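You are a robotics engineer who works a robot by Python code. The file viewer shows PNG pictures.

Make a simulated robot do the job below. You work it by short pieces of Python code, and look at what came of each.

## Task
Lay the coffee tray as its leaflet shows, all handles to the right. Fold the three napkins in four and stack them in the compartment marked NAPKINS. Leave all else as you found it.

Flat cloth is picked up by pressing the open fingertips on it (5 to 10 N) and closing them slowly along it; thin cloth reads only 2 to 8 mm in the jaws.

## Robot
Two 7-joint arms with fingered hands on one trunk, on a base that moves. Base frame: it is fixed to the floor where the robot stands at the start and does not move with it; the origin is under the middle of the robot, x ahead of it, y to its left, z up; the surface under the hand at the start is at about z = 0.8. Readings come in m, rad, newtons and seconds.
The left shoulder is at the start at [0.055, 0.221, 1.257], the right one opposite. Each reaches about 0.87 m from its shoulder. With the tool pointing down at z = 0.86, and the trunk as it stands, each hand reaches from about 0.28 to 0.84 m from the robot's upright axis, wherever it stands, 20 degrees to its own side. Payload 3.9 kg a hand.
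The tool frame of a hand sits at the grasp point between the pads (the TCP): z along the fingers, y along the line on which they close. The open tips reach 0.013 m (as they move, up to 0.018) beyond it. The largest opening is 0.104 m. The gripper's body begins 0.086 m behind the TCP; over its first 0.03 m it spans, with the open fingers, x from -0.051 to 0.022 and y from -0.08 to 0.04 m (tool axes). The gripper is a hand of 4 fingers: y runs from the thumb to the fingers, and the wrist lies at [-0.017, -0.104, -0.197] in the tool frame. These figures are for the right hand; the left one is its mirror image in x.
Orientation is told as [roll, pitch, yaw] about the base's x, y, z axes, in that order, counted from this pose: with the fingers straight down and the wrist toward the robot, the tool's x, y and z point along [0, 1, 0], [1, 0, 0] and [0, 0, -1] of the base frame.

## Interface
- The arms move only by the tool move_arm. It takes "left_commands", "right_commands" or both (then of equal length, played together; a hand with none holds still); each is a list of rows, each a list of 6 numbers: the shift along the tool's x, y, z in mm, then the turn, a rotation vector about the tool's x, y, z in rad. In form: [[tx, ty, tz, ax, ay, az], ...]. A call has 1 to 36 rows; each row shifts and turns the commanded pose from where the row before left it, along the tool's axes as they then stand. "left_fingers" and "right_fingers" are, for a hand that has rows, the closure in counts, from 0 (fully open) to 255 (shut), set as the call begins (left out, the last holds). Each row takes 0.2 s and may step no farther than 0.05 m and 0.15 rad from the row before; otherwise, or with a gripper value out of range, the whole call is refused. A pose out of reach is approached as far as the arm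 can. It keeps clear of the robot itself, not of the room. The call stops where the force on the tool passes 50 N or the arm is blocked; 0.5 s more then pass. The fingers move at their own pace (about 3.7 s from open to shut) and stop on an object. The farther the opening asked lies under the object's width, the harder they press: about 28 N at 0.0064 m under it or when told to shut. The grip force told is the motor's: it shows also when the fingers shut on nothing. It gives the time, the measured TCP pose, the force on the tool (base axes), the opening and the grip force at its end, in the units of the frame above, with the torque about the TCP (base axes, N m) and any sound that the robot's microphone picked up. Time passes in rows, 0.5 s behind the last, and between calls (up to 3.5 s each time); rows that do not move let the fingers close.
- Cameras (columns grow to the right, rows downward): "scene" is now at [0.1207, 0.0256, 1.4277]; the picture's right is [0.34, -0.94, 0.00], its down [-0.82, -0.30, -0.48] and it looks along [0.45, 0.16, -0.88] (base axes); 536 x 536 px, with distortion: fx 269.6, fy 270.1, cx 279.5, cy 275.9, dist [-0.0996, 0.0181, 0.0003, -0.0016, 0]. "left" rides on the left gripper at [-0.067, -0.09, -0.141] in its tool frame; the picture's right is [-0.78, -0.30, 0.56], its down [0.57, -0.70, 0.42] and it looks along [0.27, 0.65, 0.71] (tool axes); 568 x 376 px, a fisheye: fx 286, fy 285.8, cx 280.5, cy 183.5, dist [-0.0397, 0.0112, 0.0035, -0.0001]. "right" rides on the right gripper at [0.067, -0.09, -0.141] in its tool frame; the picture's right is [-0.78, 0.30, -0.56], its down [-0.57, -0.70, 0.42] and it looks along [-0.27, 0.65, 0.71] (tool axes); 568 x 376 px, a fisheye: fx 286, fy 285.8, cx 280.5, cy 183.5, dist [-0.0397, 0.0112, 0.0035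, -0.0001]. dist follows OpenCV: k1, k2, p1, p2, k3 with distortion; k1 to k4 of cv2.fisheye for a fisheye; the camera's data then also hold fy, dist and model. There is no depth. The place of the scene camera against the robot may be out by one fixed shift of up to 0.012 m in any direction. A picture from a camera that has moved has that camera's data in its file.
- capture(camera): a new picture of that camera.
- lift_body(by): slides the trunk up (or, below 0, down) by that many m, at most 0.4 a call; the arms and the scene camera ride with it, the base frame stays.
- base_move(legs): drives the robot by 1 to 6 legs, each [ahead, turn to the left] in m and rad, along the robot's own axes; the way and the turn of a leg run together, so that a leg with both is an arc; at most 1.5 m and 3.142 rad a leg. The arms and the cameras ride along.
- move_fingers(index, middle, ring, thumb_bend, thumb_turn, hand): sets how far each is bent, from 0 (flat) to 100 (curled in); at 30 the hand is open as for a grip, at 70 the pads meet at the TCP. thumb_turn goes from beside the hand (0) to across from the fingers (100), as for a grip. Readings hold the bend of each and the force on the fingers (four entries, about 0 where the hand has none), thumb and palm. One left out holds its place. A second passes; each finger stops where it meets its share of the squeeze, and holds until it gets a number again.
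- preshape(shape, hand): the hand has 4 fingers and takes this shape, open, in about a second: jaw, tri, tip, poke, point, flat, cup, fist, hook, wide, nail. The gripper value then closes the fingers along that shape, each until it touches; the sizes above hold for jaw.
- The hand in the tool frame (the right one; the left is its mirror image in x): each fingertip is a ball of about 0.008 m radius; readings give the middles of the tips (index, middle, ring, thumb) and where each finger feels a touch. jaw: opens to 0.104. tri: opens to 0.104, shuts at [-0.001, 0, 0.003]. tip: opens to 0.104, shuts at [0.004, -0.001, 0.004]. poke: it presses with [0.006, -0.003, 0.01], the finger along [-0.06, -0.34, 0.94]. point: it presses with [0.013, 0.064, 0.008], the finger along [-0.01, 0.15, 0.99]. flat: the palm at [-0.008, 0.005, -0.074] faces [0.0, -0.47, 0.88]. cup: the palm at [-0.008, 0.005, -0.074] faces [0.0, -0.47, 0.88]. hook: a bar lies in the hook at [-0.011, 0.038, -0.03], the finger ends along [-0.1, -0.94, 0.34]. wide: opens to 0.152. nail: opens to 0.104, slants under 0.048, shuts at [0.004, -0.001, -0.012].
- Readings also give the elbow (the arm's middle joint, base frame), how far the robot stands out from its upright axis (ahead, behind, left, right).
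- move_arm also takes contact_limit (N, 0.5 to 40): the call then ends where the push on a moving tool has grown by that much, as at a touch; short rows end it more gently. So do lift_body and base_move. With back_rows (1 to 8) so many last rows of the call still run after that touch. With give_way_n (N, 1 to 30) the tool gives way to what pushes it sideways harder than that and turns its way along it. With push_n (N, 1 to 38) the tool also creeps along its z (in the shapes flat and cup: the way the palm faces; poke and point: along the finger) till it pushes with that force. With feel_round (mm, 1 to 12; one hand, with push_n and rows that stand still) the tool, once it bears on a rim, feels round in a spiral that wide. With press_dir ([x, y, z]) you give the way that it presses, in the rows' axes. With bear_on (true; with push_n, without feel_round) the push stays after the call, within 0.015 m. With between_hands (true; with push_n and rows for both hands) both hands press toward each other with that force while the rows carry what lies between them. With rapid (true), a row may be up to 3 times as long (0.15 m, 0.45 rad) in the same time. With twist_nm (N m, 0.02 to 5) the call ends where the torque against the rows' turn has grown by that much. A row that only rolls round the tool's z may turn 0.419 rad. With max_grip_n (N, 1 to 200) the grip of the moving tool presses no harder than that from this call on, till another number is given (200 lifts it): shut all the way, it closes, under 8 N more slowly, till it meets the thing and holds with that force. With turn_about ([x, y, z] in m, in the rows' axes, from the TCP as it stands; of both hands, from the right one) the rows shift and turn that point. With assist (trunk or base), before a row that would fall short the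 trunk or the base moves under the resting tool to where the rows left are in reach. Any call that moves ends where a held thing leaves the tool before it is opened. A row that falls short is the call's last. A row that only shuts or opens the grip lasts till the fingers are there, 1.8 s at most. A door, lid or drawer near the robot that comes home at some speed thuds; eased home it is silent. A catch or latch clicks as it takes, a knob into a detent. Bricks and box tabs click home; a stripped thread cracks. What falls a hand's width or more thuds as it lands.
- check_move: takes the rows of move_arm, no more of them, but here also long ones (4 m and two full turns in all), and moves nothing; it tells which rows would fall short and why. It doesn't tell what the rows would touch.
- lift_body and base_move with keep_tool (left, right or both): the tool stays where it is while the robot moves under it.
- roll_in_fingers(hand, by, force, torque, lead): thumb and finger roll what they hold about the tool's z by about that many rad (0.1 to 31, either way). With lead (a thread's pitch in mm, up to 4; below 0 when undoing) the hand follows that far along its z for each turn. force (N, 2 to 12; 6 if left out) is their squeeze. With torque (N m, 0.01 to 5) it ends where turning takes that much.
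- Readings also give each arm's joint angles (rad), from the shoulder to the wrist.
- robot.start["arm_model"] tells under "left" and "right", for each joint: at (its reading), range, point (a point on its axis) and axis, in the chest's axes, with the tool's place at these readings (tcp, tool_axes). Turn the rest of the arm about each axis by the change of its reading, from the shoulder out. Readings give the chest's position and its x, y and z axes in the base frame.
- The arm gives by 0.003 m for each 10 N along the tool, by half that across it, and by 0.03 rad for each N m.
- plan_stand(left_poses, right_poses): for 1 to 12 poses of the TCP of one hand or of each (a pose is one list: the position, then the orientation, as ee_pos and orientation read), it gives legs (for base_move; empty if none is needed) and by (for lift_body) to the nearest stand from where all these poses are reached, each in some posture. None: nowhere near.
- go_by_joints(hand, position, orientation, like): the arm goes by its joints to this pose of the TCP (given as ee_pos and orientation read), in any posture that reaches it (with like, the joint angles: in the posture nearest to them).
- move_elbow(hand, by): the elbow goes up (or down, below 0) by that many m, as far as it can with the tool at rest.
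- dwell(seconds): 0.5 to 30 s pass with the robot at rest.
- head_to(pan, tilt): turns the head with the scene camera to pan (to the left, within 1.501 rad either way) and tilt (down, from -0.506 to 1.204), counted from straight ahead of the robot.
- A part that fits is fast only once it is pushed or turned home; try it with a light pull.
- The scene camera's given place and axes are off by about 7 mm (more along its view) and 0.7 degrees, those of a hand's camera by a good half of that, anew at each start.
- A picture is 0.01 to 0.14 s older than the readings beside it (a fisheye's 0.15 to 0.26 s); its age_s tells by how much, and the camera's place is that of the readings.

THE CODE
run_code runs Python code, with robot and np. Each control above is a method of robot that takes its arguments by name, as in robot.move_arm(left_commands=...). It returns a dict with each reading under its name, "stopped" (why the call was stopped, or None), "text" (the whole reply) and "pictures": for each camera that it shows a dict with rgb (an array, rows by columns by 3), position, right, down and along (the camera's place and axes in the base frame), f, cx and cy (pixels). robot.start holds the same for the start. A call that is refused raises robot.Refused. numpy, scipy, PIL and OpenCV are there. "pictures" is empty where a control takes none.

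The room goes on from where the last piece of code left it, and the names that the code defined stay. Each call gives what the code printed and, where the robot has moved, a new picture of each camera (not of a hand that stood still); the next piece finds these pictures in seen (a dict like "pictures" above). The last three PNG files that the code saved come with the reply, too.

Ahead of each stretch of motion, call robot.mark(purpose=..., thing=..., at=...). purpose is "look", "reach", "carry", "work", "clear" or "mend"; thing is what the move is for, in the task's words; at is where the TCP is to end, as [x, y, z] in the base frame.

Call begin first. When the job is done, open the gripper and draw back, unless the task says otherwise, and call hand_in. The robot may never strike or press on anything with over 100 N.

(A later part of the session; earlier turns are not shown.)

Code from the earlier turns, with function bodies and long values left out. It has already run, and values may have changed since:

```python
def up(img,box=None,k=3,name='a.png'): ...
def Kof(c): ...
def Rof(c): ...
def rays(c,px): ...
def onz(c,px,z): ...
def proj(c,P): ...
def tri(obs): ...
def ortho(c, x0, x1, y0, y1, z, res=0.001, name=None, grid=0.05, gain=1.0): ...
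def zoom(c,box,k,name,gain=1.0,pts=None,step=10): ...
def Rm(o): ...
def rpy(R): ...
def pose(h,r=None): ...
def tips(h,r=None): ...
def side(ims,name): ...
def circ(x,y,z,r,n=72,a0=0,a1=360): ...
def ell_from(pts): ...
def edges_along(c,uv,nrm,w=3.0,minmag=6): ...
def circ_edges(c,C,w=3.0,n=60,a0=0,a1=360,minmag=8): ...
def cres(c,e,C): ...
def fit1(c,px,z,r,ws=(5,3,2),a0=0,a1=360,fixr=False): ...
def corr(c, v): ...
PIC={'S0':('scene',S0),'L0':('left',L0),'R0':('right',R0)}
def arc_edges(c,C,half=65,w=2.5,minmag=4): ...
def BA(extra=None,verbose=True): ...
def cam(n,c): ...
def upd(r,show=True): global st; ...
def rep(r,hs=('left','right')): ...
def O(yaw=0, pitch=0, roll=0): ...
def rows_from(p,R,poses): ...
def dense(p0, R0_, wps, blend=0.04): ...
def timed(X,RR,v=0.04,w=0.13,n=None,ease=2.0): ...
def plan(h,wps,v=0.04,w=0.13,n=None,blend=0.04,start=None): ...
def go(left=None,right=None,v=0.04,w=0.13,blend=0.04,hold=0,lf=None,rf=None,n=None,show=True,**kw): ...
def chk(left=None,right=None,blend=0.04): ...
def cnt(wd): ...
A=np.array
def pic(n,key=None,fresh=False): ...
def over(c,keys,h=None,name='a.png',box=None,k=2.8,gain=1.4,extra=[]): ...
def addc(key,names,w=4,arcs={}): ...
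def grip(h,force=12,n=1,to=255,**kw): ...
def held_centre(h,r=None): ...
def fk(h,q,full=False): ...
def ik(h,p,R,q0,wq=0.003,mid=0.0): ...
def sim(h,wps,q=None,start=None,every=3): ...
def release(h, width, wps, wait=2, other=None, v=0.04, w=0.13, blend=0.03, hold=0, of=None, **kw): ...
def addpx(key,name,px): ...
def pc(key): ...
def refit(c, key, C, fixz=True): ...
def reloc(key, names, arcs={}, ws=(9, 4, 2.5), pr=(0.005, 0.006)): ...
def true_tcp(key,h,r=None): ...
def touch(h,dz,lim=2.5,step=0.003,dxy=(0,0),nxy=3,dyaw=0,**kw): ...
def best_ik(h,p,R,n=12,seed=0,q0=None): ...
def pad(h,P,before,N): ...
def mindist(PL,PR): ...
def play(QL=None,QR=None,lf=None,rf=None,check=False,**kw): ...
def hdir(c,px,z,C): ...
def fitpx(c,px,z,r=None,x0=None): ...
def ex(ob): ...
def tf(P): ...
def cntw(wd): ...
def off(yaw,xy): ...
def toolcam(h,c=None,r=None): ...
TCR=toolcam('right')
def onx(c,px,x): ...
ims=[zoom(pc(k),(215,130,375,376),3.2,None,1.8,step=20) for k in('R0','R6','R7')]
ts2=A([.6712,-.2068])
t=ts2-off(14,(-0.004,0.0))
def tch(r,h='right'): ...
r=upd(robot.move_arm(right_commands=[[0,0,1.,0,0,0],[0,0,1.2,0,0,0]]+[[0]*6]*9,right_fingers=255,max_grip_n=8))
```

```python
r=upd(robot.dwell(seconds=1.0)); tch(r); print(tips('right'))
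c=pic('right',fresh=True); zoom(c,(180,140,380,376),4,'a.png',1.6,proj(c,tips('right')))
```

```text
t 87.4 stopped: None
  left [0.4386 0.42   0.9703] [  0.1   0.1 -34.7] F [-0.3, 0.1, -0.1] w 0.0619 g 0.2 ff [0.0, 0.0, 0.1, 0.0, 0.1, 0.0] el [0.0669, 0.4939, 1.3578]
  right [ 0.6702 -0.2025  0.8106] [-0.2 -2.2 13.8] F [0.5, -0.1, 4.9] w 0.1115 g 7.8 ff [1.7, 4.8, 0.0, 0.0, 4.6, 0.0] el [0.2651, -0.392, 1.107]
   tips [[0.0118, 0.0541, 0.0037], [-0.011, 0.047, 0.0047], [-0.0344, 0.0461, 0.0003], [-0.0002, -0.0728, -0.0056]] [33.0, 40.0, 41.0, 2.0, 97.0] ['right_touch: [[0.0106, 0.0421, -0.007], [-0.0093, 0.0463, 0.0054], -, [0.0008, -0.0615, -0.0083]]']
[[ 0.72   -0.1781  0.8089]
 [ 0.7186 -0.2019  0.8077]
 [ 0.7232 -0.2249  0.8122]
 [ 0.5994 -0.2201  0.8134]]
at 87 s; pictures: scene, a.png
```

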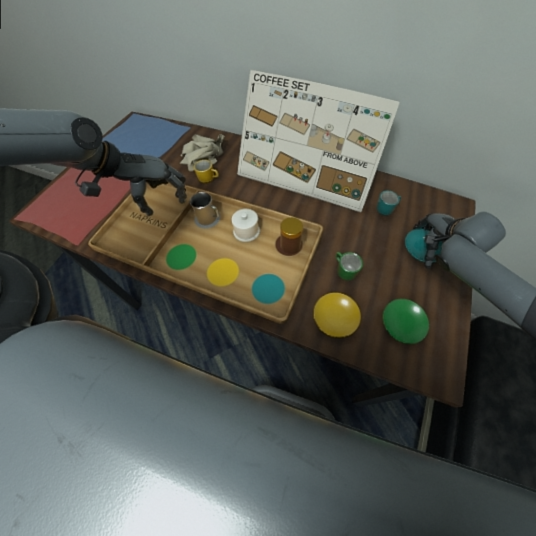

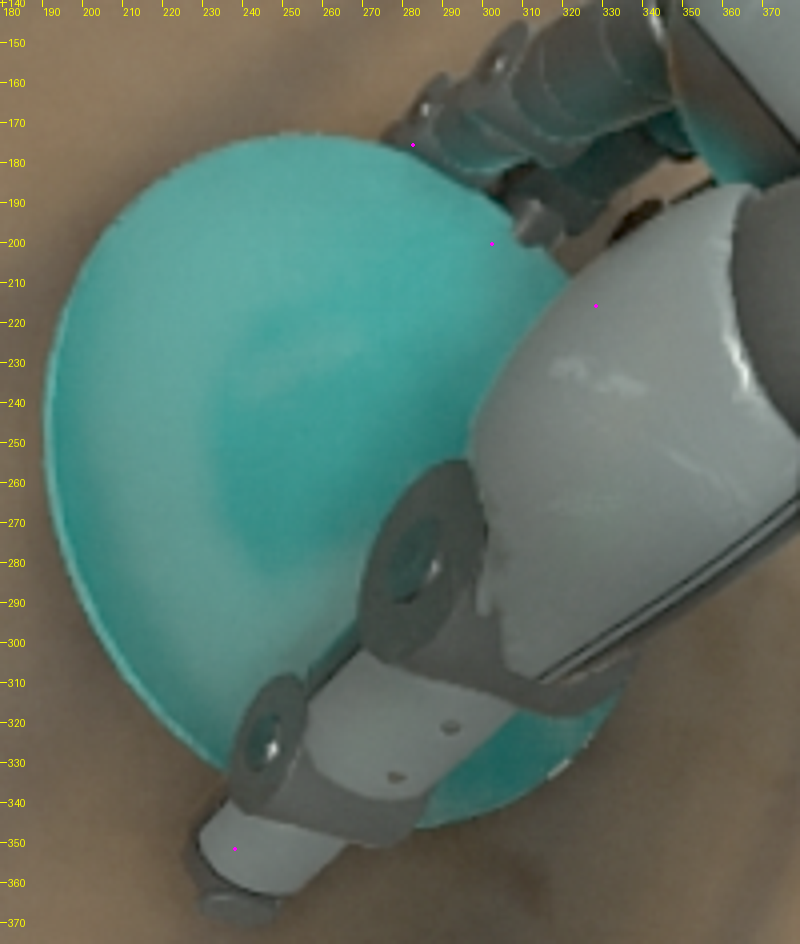

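```python
r=upd(robot.move_arm(right_commands=[[0]*6]*6,right_fingers=255,max_grip_n=15)); tch(r); print(tips('right'))
c=pic('right',fresh=True); zoom(c,(180,140,380,376),4,'a.png',1.6,proj(c,tips('right')))
```

```text
t 88.9 stopped: None
  left [0.4382 0.4199 0.9705] [  0.1   0.1 -34.7] F [-0.1, 0.2, -0.3] w 0.0619 g 0.0 ff [0.1, 0.0, 0.1, 0.1, 0.0, 0.1] el [0.0669, 0.4939, 1.3578]
  right [ 0.6696 -0.2025  0.8108] [-0.1 -2.1 13.8] F [-1.4, 0.3, 5.2] w 0.0933 g 14.9 ff [13.9, 13.3, 1.1, 0.0, 26.5, 0.0] el [0.2651, -0.3918, 1.1079]
  > right joints allow a turn about the tool's z of: [1.92, -0.349]
   tips [[0.012, 0.0513, 0.0038], [-0.0108, 0.0434, 0.0042], [-0.0331, 0.0398, -0.0006], [0.0006, -0.0664, -0.0019]] [37.0, 43.0, 46.0, 22.0, 97.0] ['right_touch: [[0.0112, 0.0475, -0.0077], [-0.0106, 0.0466, -0.0039], [-0.0311, 0.0388, -0.009], [-0.0004, -0.061, -0.0048]]']
[[ 0.7167 -0.1786  0.8089]
 [ 0.7144 -0.2026  0.8082]
 [ 0.7161 -0.2252  0.8129]
 [ 0.605  -0.2178  0.8102]]
at 89 s; pictures: scene, right, a.png
```

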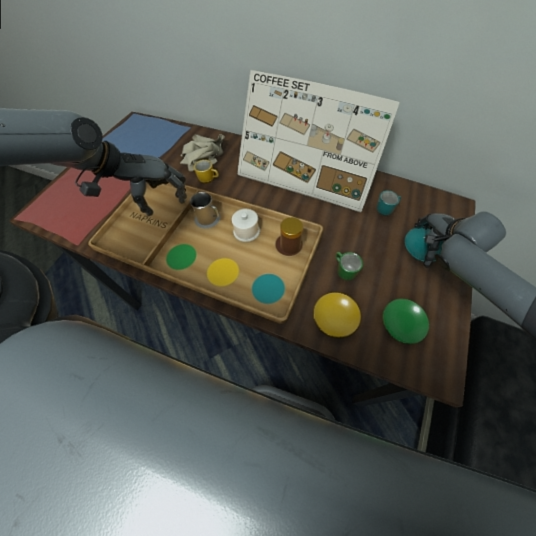

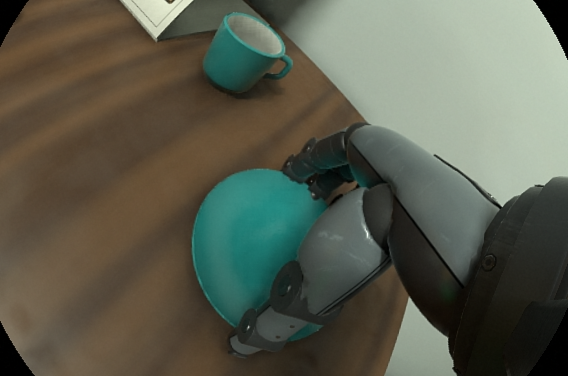

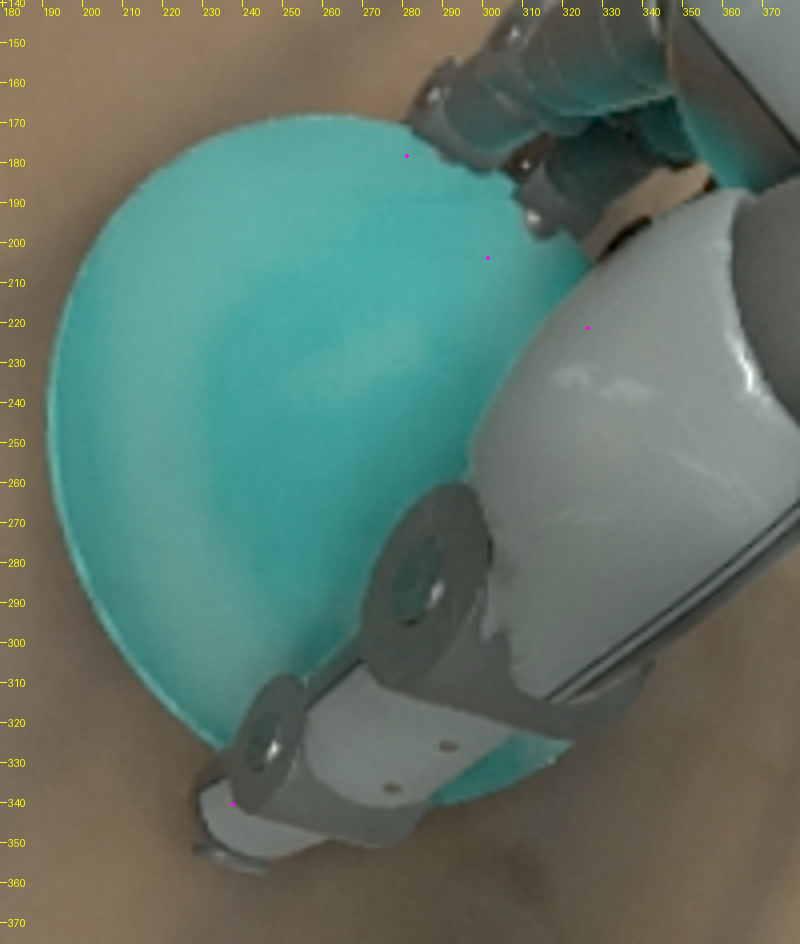

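```python
p,R=pose('right')
r=go(right=[(p+[0,0,.008],R)],v=0.004,show=False); rep(r,['right']); tch(r)
for i in range(2):
    r=upd(robot.dwell(seconds=1.0),False); rep(r,['right']); tch(r)
c=pic('right',fresh=True); zoom(c,(180,140,380,376),4,'a.png',1.6,proj(c,tips('right')))
```

```text
t 90.4 stopped: None
  right [ 0.6683 -0.2033  0.8175] [-0.2 -1.7 13.7] F [-2.1, -0.7, 4.4] w 0.072 g 15.2 ff [5.4, 0.1, 0.0, 0.0, 9.4, 0.0] el [0.265, -0.3951, 1.111]
  > right joints allow a turn about the tool's z of: [1.92, -0.349]
   tips [[0.0102, 0.0394, 0.005], [-0.0105, 0.0293, 0.0032], [-0.033, 0.0346, 0.0005], [-0.0019, -0.0583, 0.0011]] [45.0, 54.0, 49.0, 37.0, 99.0] ['right_touch: [[0.011, 0.0376, -0.0232], -, -, [-0.0072, -0.0623, 0.0072]]']
t 91.4 stopped: None
  right [ 0.6686 -0.2029  0.8177] [-0.2 -1.7 13.8] F [-1.6, -0.8, 4.0] w 0.0721 g 14.5 ff [5.9, 0.3, 0.0, 0.0, 9.6, 0.0] el [0.265, -0.3951, 1.111]
   tips [[0.0109, 0.04, 0.0048], [-0.0105, 0.0293, 0.0032], [-0.0327, 0.0336, -0.0002], [-0.0018, -0.0571, 0.0017]] [45.0, 54.0, 50.0, 37.0, 99.0] ['right_touch: [[0.0119, 0.0386, -0.0231], -, -, [-0.0069, -0.0619, 0.0083]]']
t 92.4 stopped: None
  right [ 0.6687 -0.2029  0.8177] [-0.2 -1.7 13.8] F [-1.7, -0.8, 3.9] w 0.0721 g 14.8 ff [5.8, 0.3, 0.0, 0.0, 9.6, 0.1] el [0.265, -0.3951, 1.111]
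   tips [[0.0109, 0.04, 0.0048], [-0.0105, 0.0293, 0.0032], [-0.0322, 0.0341, 0.0002], [-0.0018, -0.0571, 0.0017]] [45.0, 54.0, 50.0, 37.0, 99.0] ['right_touch: [[0.0109, 0.0374, -0.0228], -, -, [-0.0074, -0.0621, 0.0071]]']
at 92 s; pictures: scene, right, a.png
```

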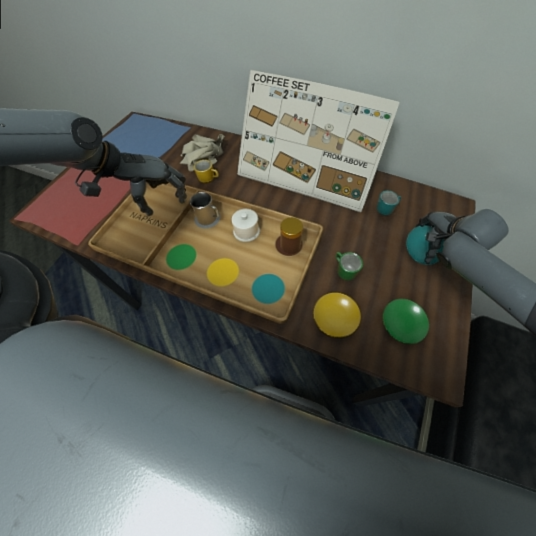

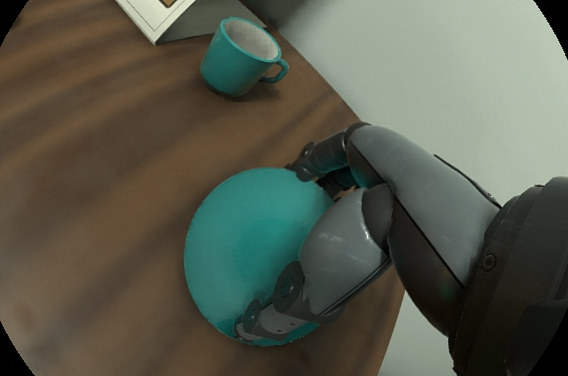

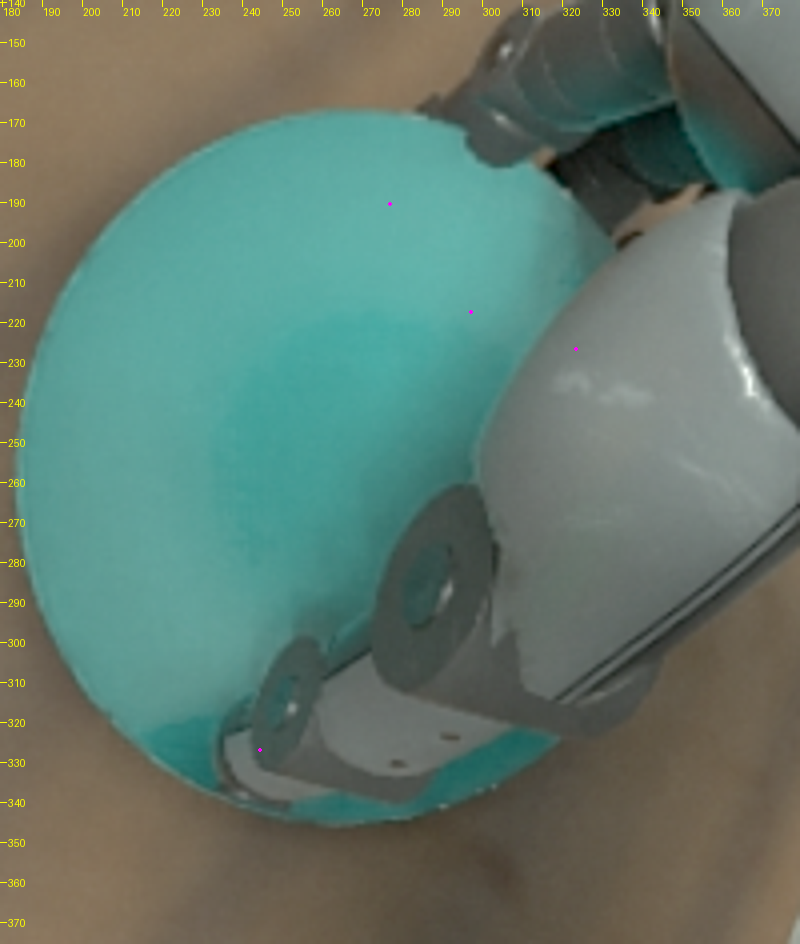

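```python
r=upd(robot.move_arm(right_commands=[[0]*6]*8,right_fingers=0),False); rep(r,['right']); tch(r)
c=pic('right','R8',fresh=True); 
side([zoom(c,(160,90,380,376),4,None,1.6,proj(c,tips('right'))),zoom(pc('R6'),(280,95,370,195),10,None,2.0)],'a.png')
```

```text
t 94.7 stopped: None
  right [ 0.6698 -0.2025  0.8166] [-0.2 -2.1 13.8] F [0.3, 0.3, 0.7] w 0.1517 g 0.0 ff [0.0, 0.0, 0.0, 0.0, 0.0, 0.0] el [0.2648, -0.3942, 1.1101]
  > right joints allow a turn about the tool's z of: [1.92, -0.349]
   tips [[0.0153, 0.0815, -0.0144], [-0.0117, 0.0839, -0.0121], [-0.037, 0.0838, -0.016], [0.0001, -0.084, -0.0134]] [14.0, 16.0, 12.0, 0.0, 96.0] []
at 95 s; pictures: scene, right, a.png
```

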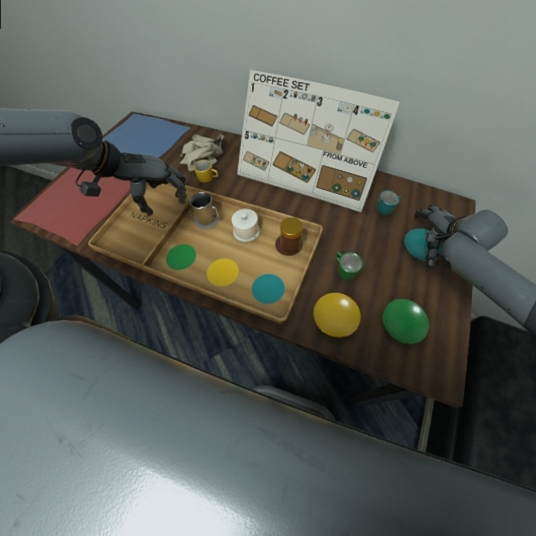

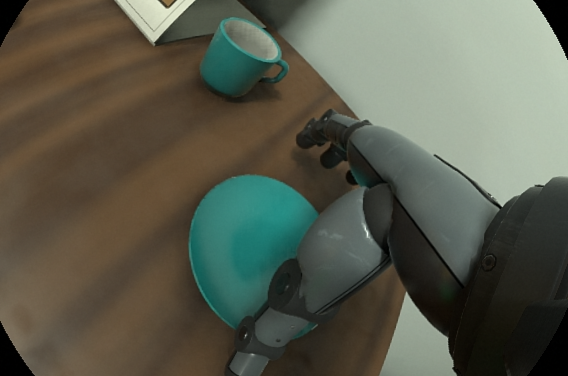

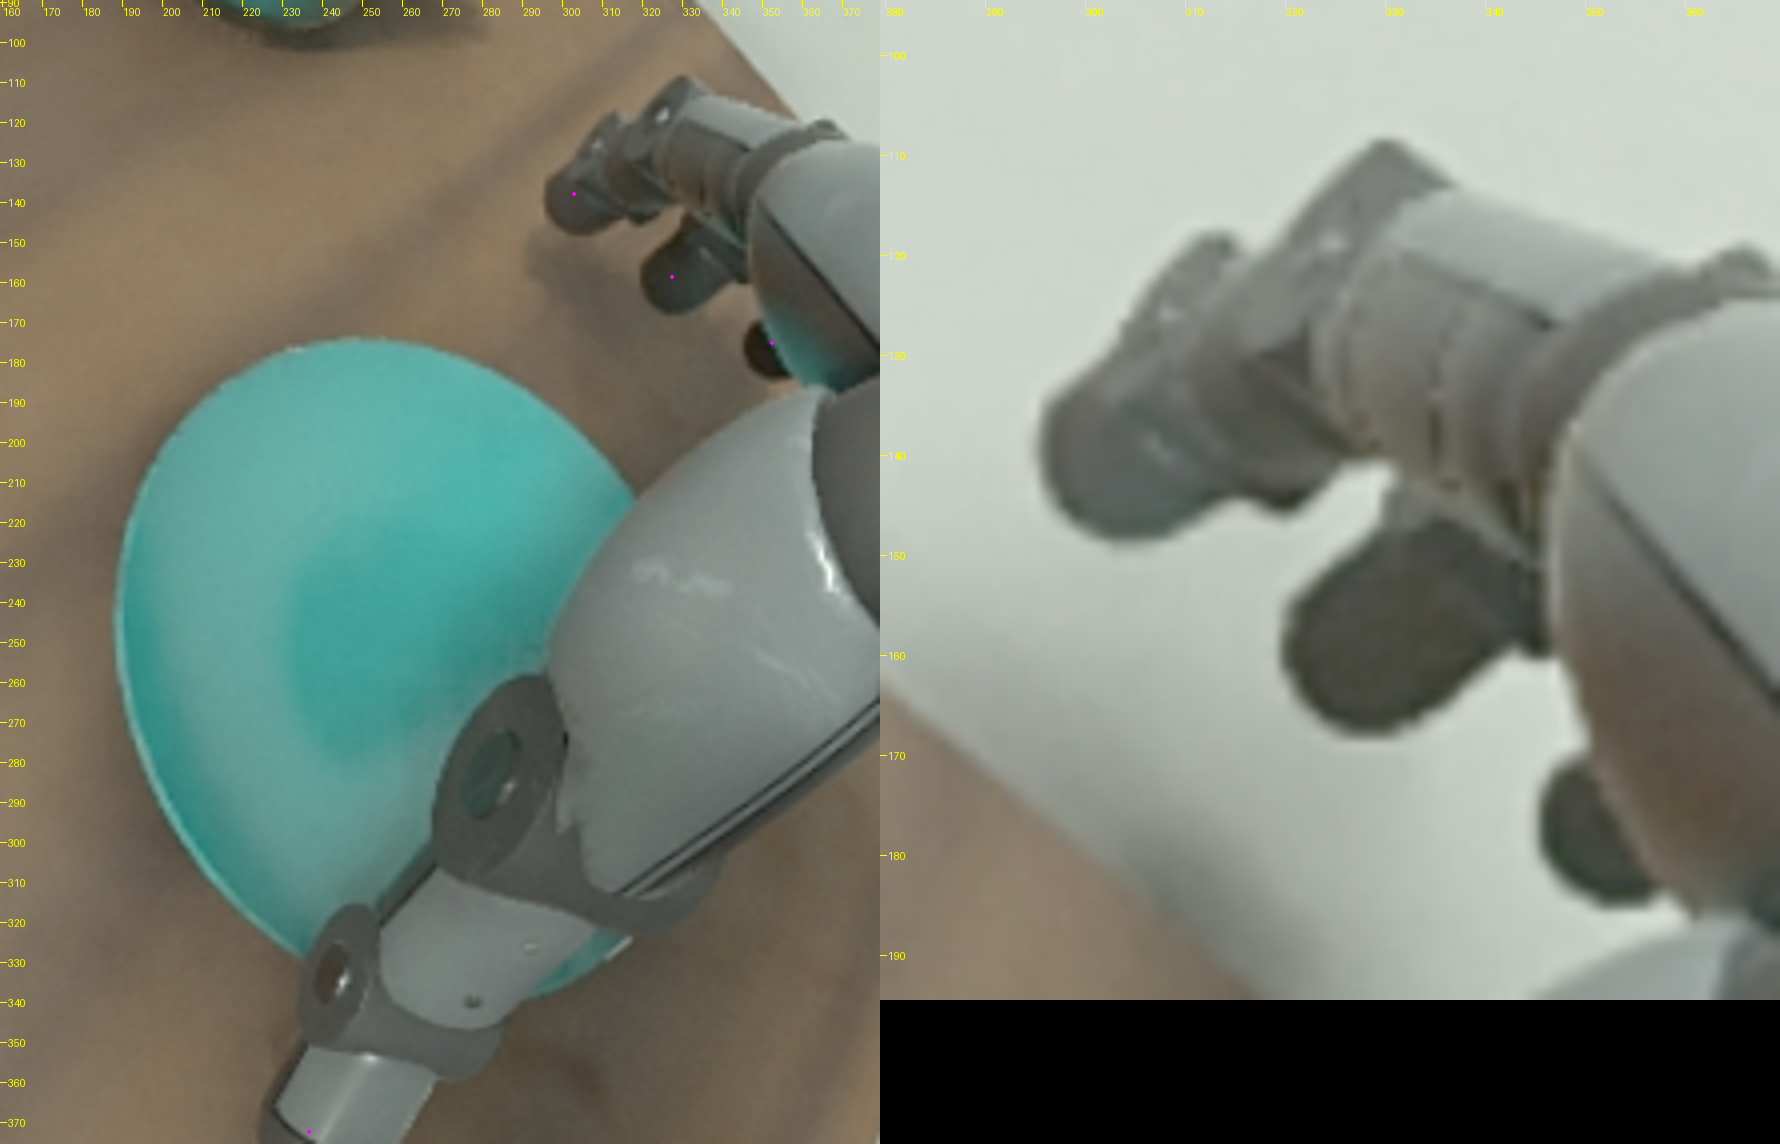

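```python
c=cam('right',PIC['R8'][1])
f=fitpx(c,[(318,214),(300,195),(276,179.5),(248,173.7),(220,181),(198,203),(188.5,238),(192,272),(207,303),(230,326),(295,338),(315,326)],.8137); print(f)
ts2=f[0][:2]
def saucer_pose(h,ctr,yaw,ztab,gap=0.002):
    R=O(yaw,7.5); t=np.r_[ctr,0]-O(yaw)@A([0,0.0205-gap,0]); t[2]=ztab+0.0075; return t,R
t,R=saucer_pose('right',ts2,14,.800); print(t)
r=go(right=[(t,R)],v=0.008,w=0.05,max_grip_n=10,show=False); rep(r,['right']); tch(r); print(tips('right'))
r=upd(robot.move_fingers(hand='right',thumb_bend=56),False); rep(r,['right']); tch(r); print(tips('right'))
c=pic('right',fresh=True); zoom(c,(180,110,380,376),4,'a.png',1.6,proj(c,tips('right')))
```

```text
(array([ 0.6654, -0.2063,  0.056 ]), 0.0006)
[ 0.6475 -0.2108  0.8075]
t 96.2 stopped: None
  right [ 0.6481 -0.2106  0.8071] [ 0.4  7.4 14.4] F [0.3, 0.0, 0.6] w 0.1517 g 0.1 ff [0.0, 0.0, 0.0, 0.0, 0.0, 0.0] el [0.278, -0.3949, 1.1272]
  > right joints allow a turn about the tool's z of: [1.745, -1.047]
   tips [[0.0153, 0.0815, -0.0144], [-0.0117, 0.0839, -0.0121], [-0.037, 0.0838, -0.016], [0.0001, -0.084, -0.0134]] [14.0, 16.0, 12.0, 0.0, 96.0] []
[[ 0.7244 -0.1753  0.811 ]
 [ 0.7331 -0.201   0.8082]
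 [ 0.7398 -0.2254  0.8119]
 [ 0.5691 -0.2309  0.8312]]
t 97.5 stopped: None
  right [ 0.6481 -0.2108  0.8071] [ 0.4  7.4 14.3] F [0.4, -0.1, 0.6] w 0.1255 g 0.0 ff [0.0, 0.1, 0.1, 0.0, 0.1, 0.0] el [0.278, -0.3949, 1.1272]
   tips [[0.0153, 0.0815, -0.0144], [-0.0117, 0.0839, -0.0121], [-0.037, 0.0838, -0.016], [0.0026, -0.0576, 0.0033]] [14.0, 16.0, 12.0, 32.0, 96.0] []
[[ 0.7245 -0.1757  0.811 ]
 [ 0.7331 -0.2013  0.8082]
 [ 0.7397 -0.2258  0.8119]
 [ 0.5917 -0.2224  0.8113]]
at 97 s; pictures: scene, right, a.png
```

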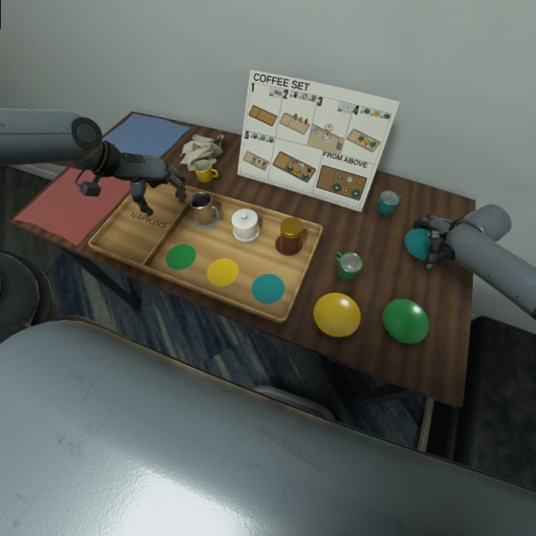

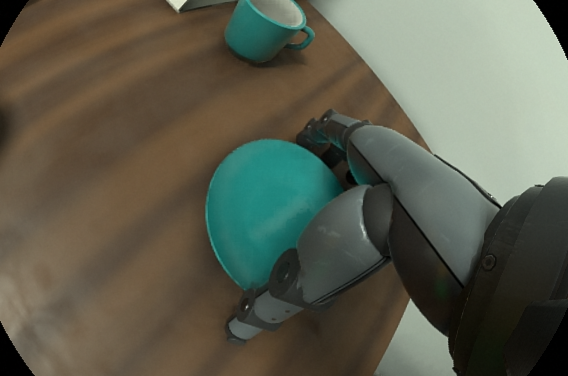

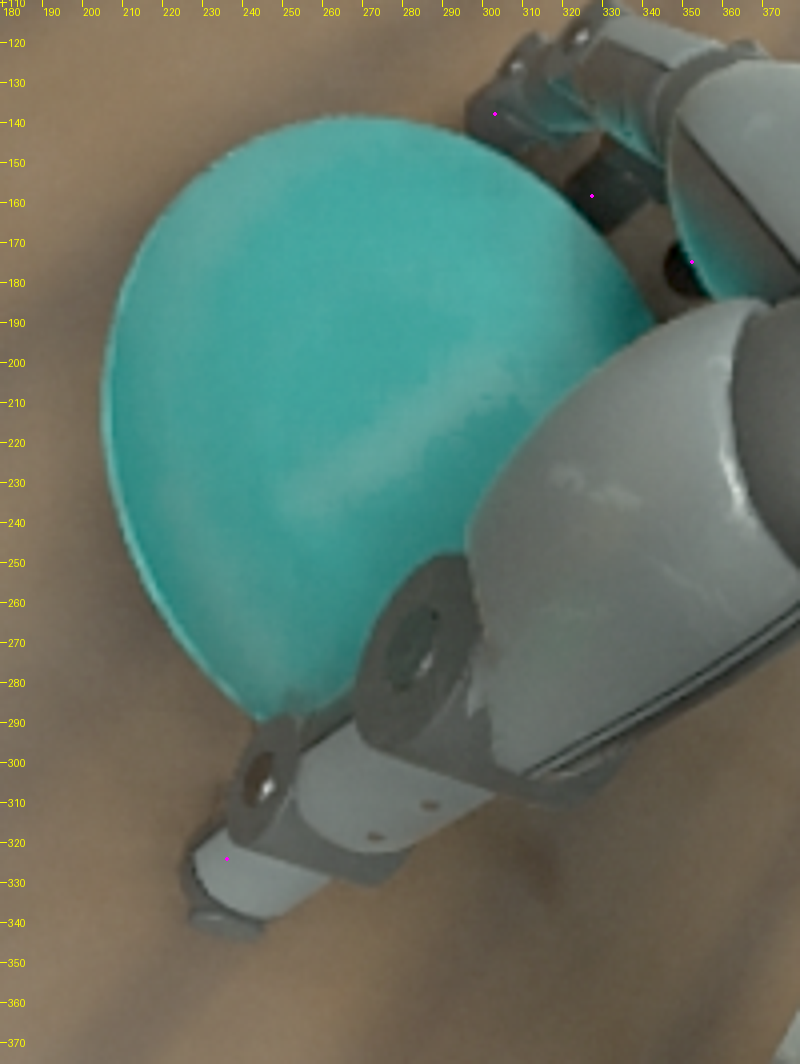

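```python
r=upd(robot.dwell(seconds=0.5),False); rep(r,['right']); tch(r); print(tips('right'))
c=pic('right',fresh=True); zoom(c,(180,110,380,376),4,'a.png',1.6,proj(c,tips('right')))
```

```text
t 98.0 stopped: None
  right [ 0.6481 -0.2108  0.8071] [ 0.4  7.4 14.3] F [0.3, -0.1, 0.6] w 0.1213 g 0.0 ff [0.0, 0.1, 0.0, 0.0, 0.0, 0.1] el [0.278, -0.3949, 1.1272]
   tips [[0.0153, 0.0815, -0.0144], [-0.0117, 0.0839, -0.0121], [-0.037, 0.0838, -0.016], [0.004, -0.0522, 0.0034]] [14.0, 16.0, 12.0, 32.0, 96.0] []
[[ 0.7245 -0.1757  0.811 ]
 [ 0.7331 -0.2013  0.8082]
 [ 0.7397 -0.2258  0.8119]
 [ 0.5965 -0.2198  0.8105]]
at 98 s; pictures: scene, right, a.png
```

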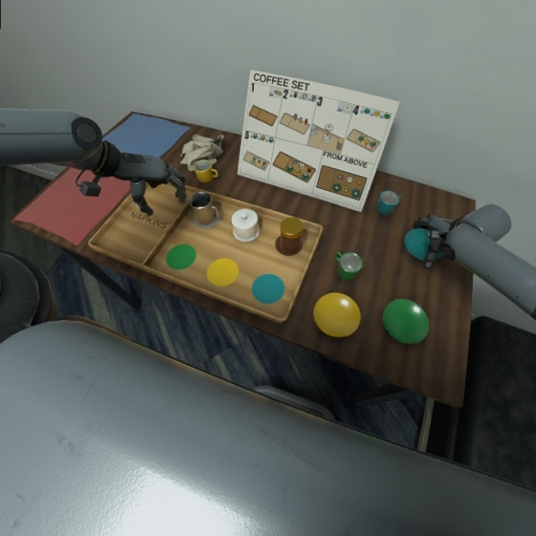

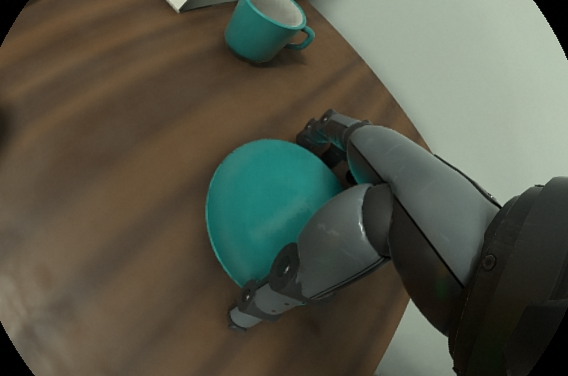

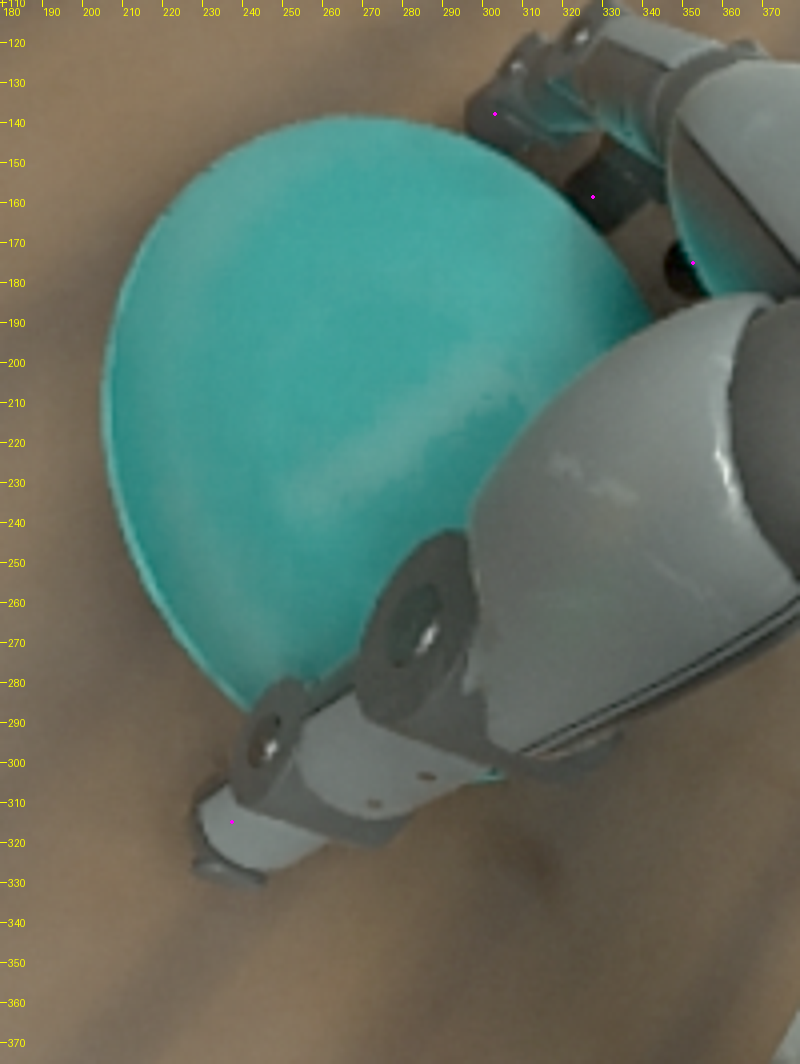

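```python
r=upd(robot.dwell(seconds=1.0),False); rep(r,['right']); tch(r); print(tips('right'))
c=pic('right',fresh=True); zoom(c,(180,110,380,376),4,'a.png',1.6,proj(c,tips('right')))
```

```text
t 99.0 stopped: None
  right [ 0.6481 -0.2108  0.8071] [ 0.4  7.4 14.3] F [0.3, -0.1, 0.6] w 0.1212 g 0.0 ff [0.1, 0.0, 0.0, 0.0, 0.0, 0.1] el [0.278, -0.3949, 1.1272]
   tips [[0.0153, 0.0815, -0.0144], [-0.0117, 0.0839, -0.0121], [-0.037, 0.0838, -0.016], [0.004, -0.0522, 0.0034]] [14.0, 16.0, 12.0, 32.0, 96.0] []
[[ 0.7245 -0.1757  0.811 ]
 [ 0.7331 -0.2013  0.8082]
 [ 0.7397 -0.2258  0.8119]
 [ 0.5965 -0.2198  0.8105]]
at 99 s; pictures: scene, a.png
```

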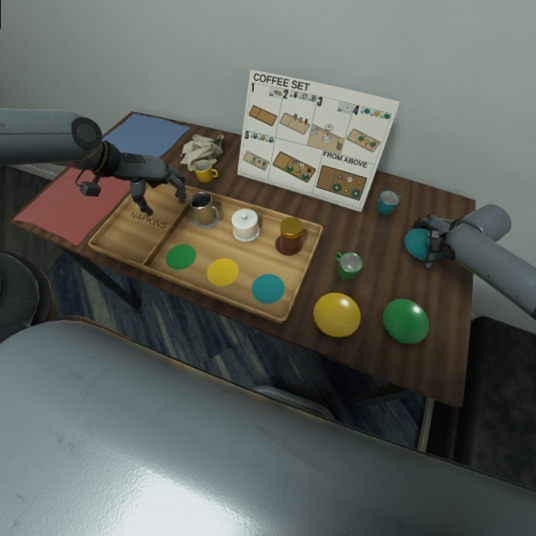

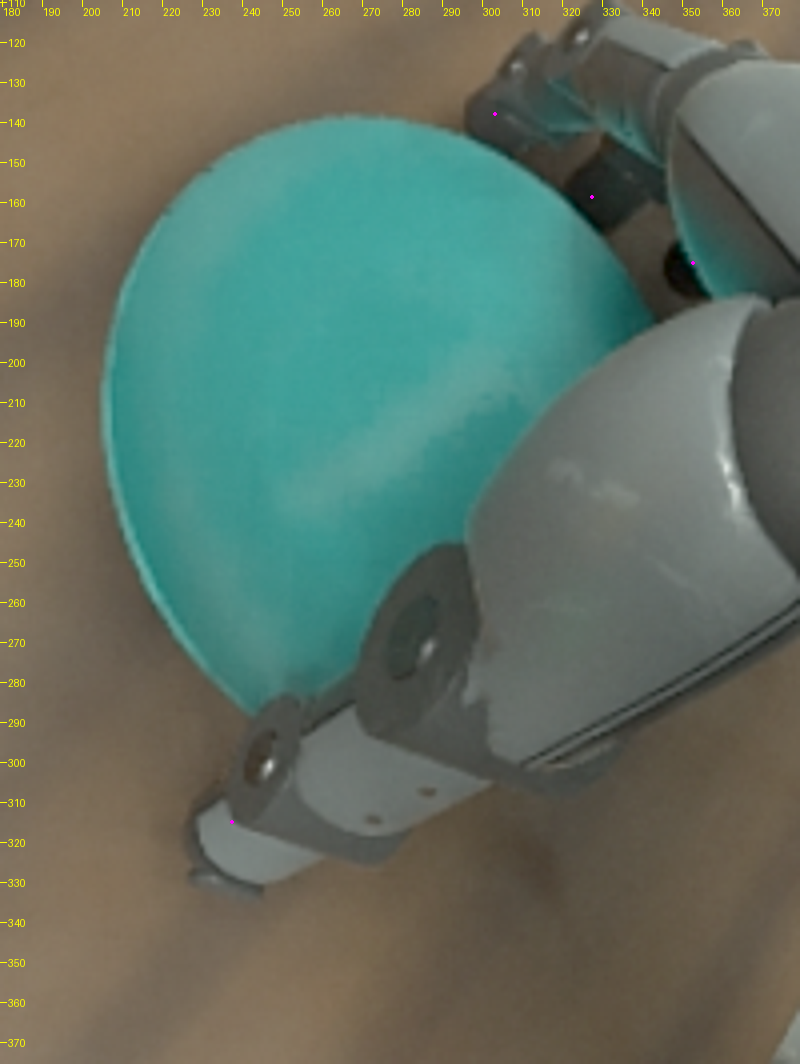

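```python
r=upd(robot.move_arm(right_commands=[[0]*6]*12,right_fingers=255,max_grip_n=9),False); rep(r,['right']); tch(r); print(tips('right'))
c=pic('right',fresh=True); zoom(c,(180,110,380,376),4,'a.png',1.6,proj(c,tips('right')))
```

```text
t 105.3 stopped: None
  right [ 0.652  -0.2087  0.8154] [ 0.1  5.5 14.5] F [4.4, 0.9, 11.3] w 0.115 g 9.4 ff [1.2, 10.2, 0.0, 0.0, 1.4, 0.0] el [0.2762, -0.3972, 1.128]
  > right joints allow a turn about the tool's z of: [1.745, -1.047]
   tips [[0.0124, 0.0647, -0.0024], [-0.0113, 0.0677, 0.0017], [-0.0354, 0.0624, -0.0022], [0.0006, -0.0555, 0.0006]] [28.0, 26.0, 28.0, 40.0, 98.0] ['right_touch: [[0.0132, 0.0578, -0.0051], [-0.009, 0.07, 0.0082], -, [0.0009, -0.0484, 0.0033]]']
[[ 0.7115 -0.1805  0.8116]
 [ 0.7199 -0.2028  0.8072]
 [ 0.7212 -0.2274  0.8115]
 [ 0.5983 -0.222   0.8201]]
at 105 s; pictures: scene, right, a.png
```

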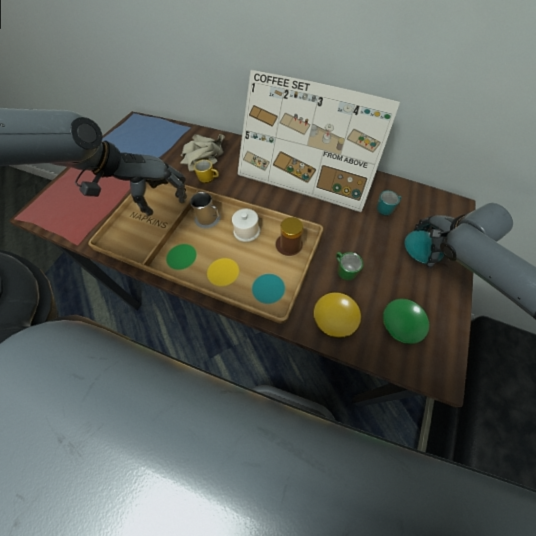

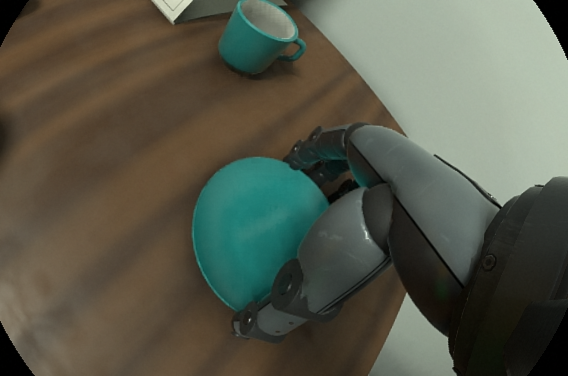

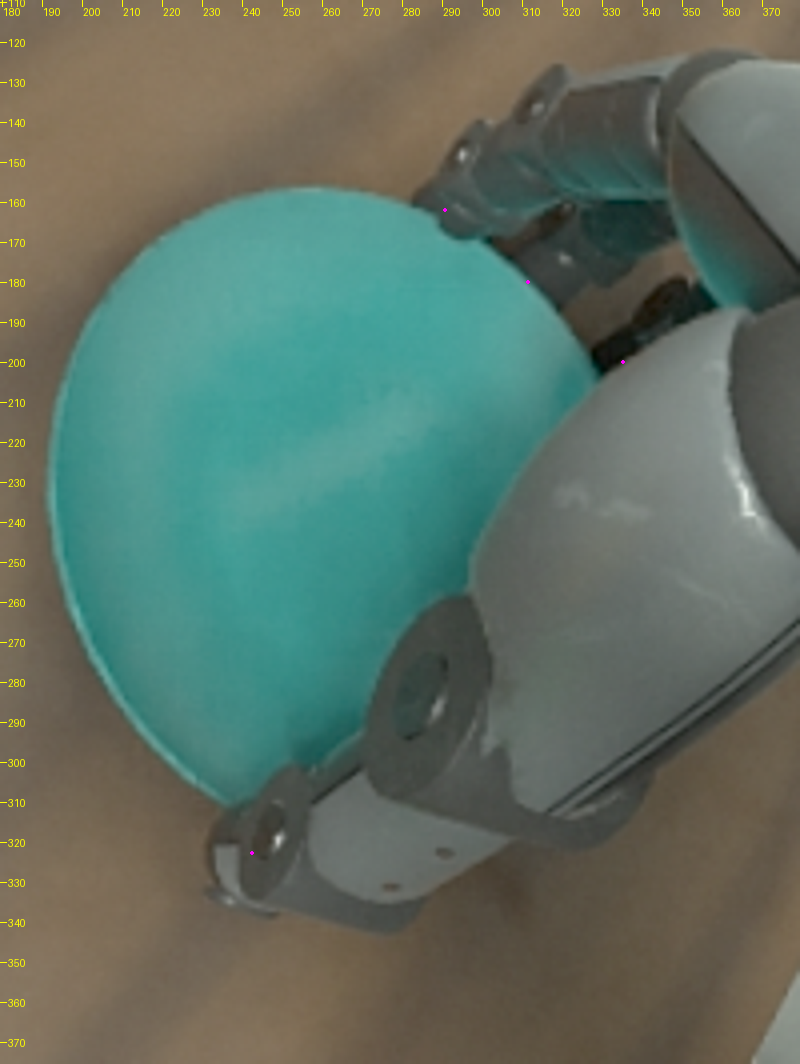

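```python
a=np.radians(-5.7)/6
r=upd(robot.move_arm(right_commands=[[0,0,0,a,0,0]]*6+[[0]*6]*2,turn_about=[-0.011,0.0677,0.0017]),False); rep(r,['right']); tch(r); print(tips('right'))
c=pic('right',fresh=True); zoom(c,(180,110,380,376),4,'a.png',1.6,proj(c,tips('right')))
```

```text
t 107.1 stopped: None
  right [ 0.6505 -0.2089  0.8096] [-0.1  0.1 14.2] F [3.5, 0.7, 11.6] w 0.1141 g 8.7 ff [2.6, 9.0, 0.0, 0.0, 2.9, 0.0] el [0.2589, -0.4049, 1.1159]
  > right joints allow a turn about the tool's z of: [1.92, -0.349]
   tips [[0.0129, 0.066, -0.0022], [-0.0111, 0.0654, 0.0021], [-0.0354, 0.0624, -0.0022], [-0.0003, -0.0562, 0.0017]] [27.0, 26.0, 29.0, 40.0, 98.0] ['right_touch: [[0.013, 0.0593, -0.0068], [-0.0102, 0.0699, 0.0087], -, [0.0006, -0.0487, -0.0032]]']
[[ 0.7113 -0.1802  0.8116]
 [ 0.7166 -0.2036  0.8074]
 [ 0.7197 -0.2279  0.8117]
 [ 0.5961 -0.223   0.808 ]]
at 107 s; pictures: scene, right, a.png
```

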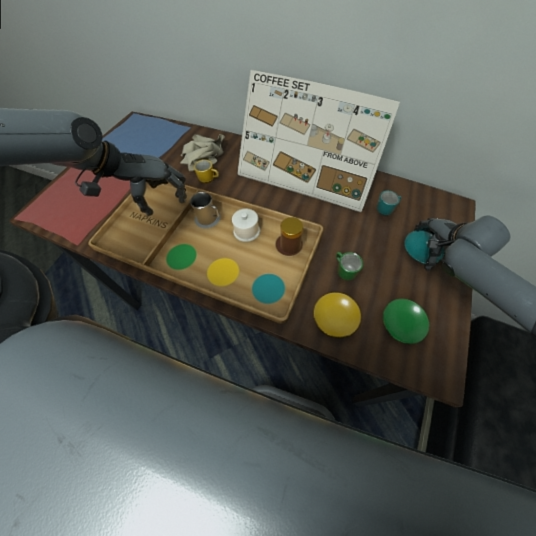

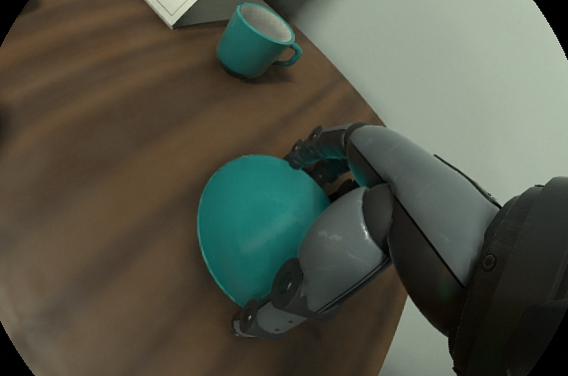

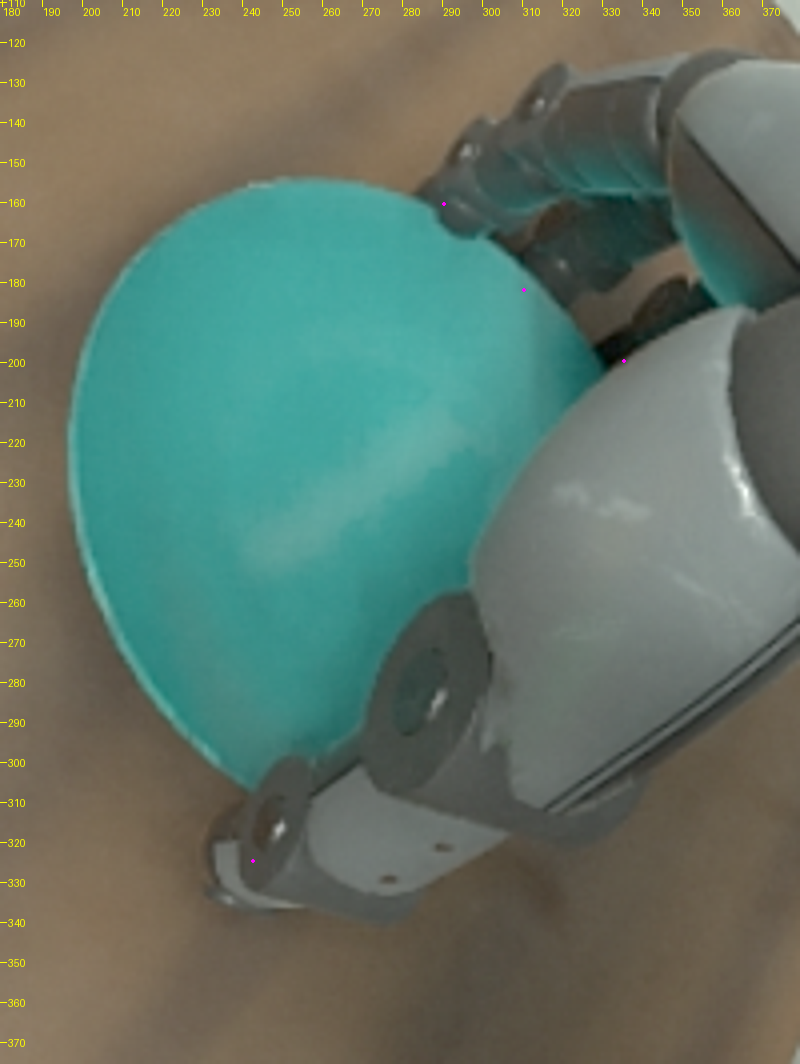

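```python
r=upd(robot.move_arm(right_commands=[[0,0,-2.,0,0,0]]*8),False); rep(r,['right']); tch(r)
for i in range(2):
    r=upd(robot.dwell(seconds=1.0),False); rep(r,['right']); tch(r)
c=pic('right',fresh=True); zoom(c,(180,110,380,376),4,'a.png',1.6,proj(c,tips('right')))
```

```text
t 109.2 stopped: None
  right [ 0.6479 -0.2106  0.8171] [ 0.1  1.8 14. ] F [0.2, 0.1, 0.6] w 0.1046 g 9.4 ff [5.6, 5.8, 0.1, 0.0, 10.6, 0.1] el [0.2611, -0.4079, 1.122]
  > right joints allow a turn about the tool's z of: [2.094, -0.349]
   tips [[0.0131, 0.063, 0.0001], [-0.011, 0.0593, 0.002], [-0.0352, 0.063, -0.0014], [-0.0003, -0.0587, 0.0006]] [28.0, 31.0, 28.0, 36.0, 98.0] ['right_touch: [[0.0121, 0.0568, -0.0022], [-0.0089, 0.0578, -0.0061], -, [0.0011, -0.0514, -0.0026]]']
t 110.2 stopped: None
  right [ 0.6478 -0.2111  0.8173] [ 0.1  1.8 14. ] F [0.4, -0.5, 2.0] w 0.0999 g 8.9 ff [5.1, 5.2, 0.0, 0.0, 9.2, 0.0] el [0.2611, -0.4079, 1.122]
   tips [[0.0125, 0.062, 0.0004], [-0.0109, 0.0588, 0.0027], [-0.0351, 0.0616, -0.0025], [-0.0003, -0.0587, 0.0006]] [29.0, 31.0, 29.0, 21.0, 98.0] ['right_touch: [[0.0117, 0.0558, -0.0036], [-0.0088, 0.0563, -0.0062], -, [0.0006, -0.0509, 0.0032]]']
t 111.2 stopped: None
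  right [ 0.6477 -0.211   0.8174] [ 0.1  1.9 14. ] F [0.5, -0.7, 2.2] w 0.1001 g 9.3 ff [5.1, 5.4, 0.0, 0.0, 9.4, 0.1] el [0.261, -0.408, 1.1231]
   tips [[0.0125, 0.062, 0.0004], [-0.0109, 0.0588, 0.0027], [-0.0351, 0.0616, -0.0025], [0.0003, -0.0564, 0.0015]] [29.0, 31.0, 29.0, 21.0, 98.0] ['right_touch: [[0.0123, 0.056, -0.004], [-0.0087, 0.0565, -0.0056], -, [-0.0002, -0.0516, 0.0042]]']
at 111 s; pictures: scene, right, a.png
```

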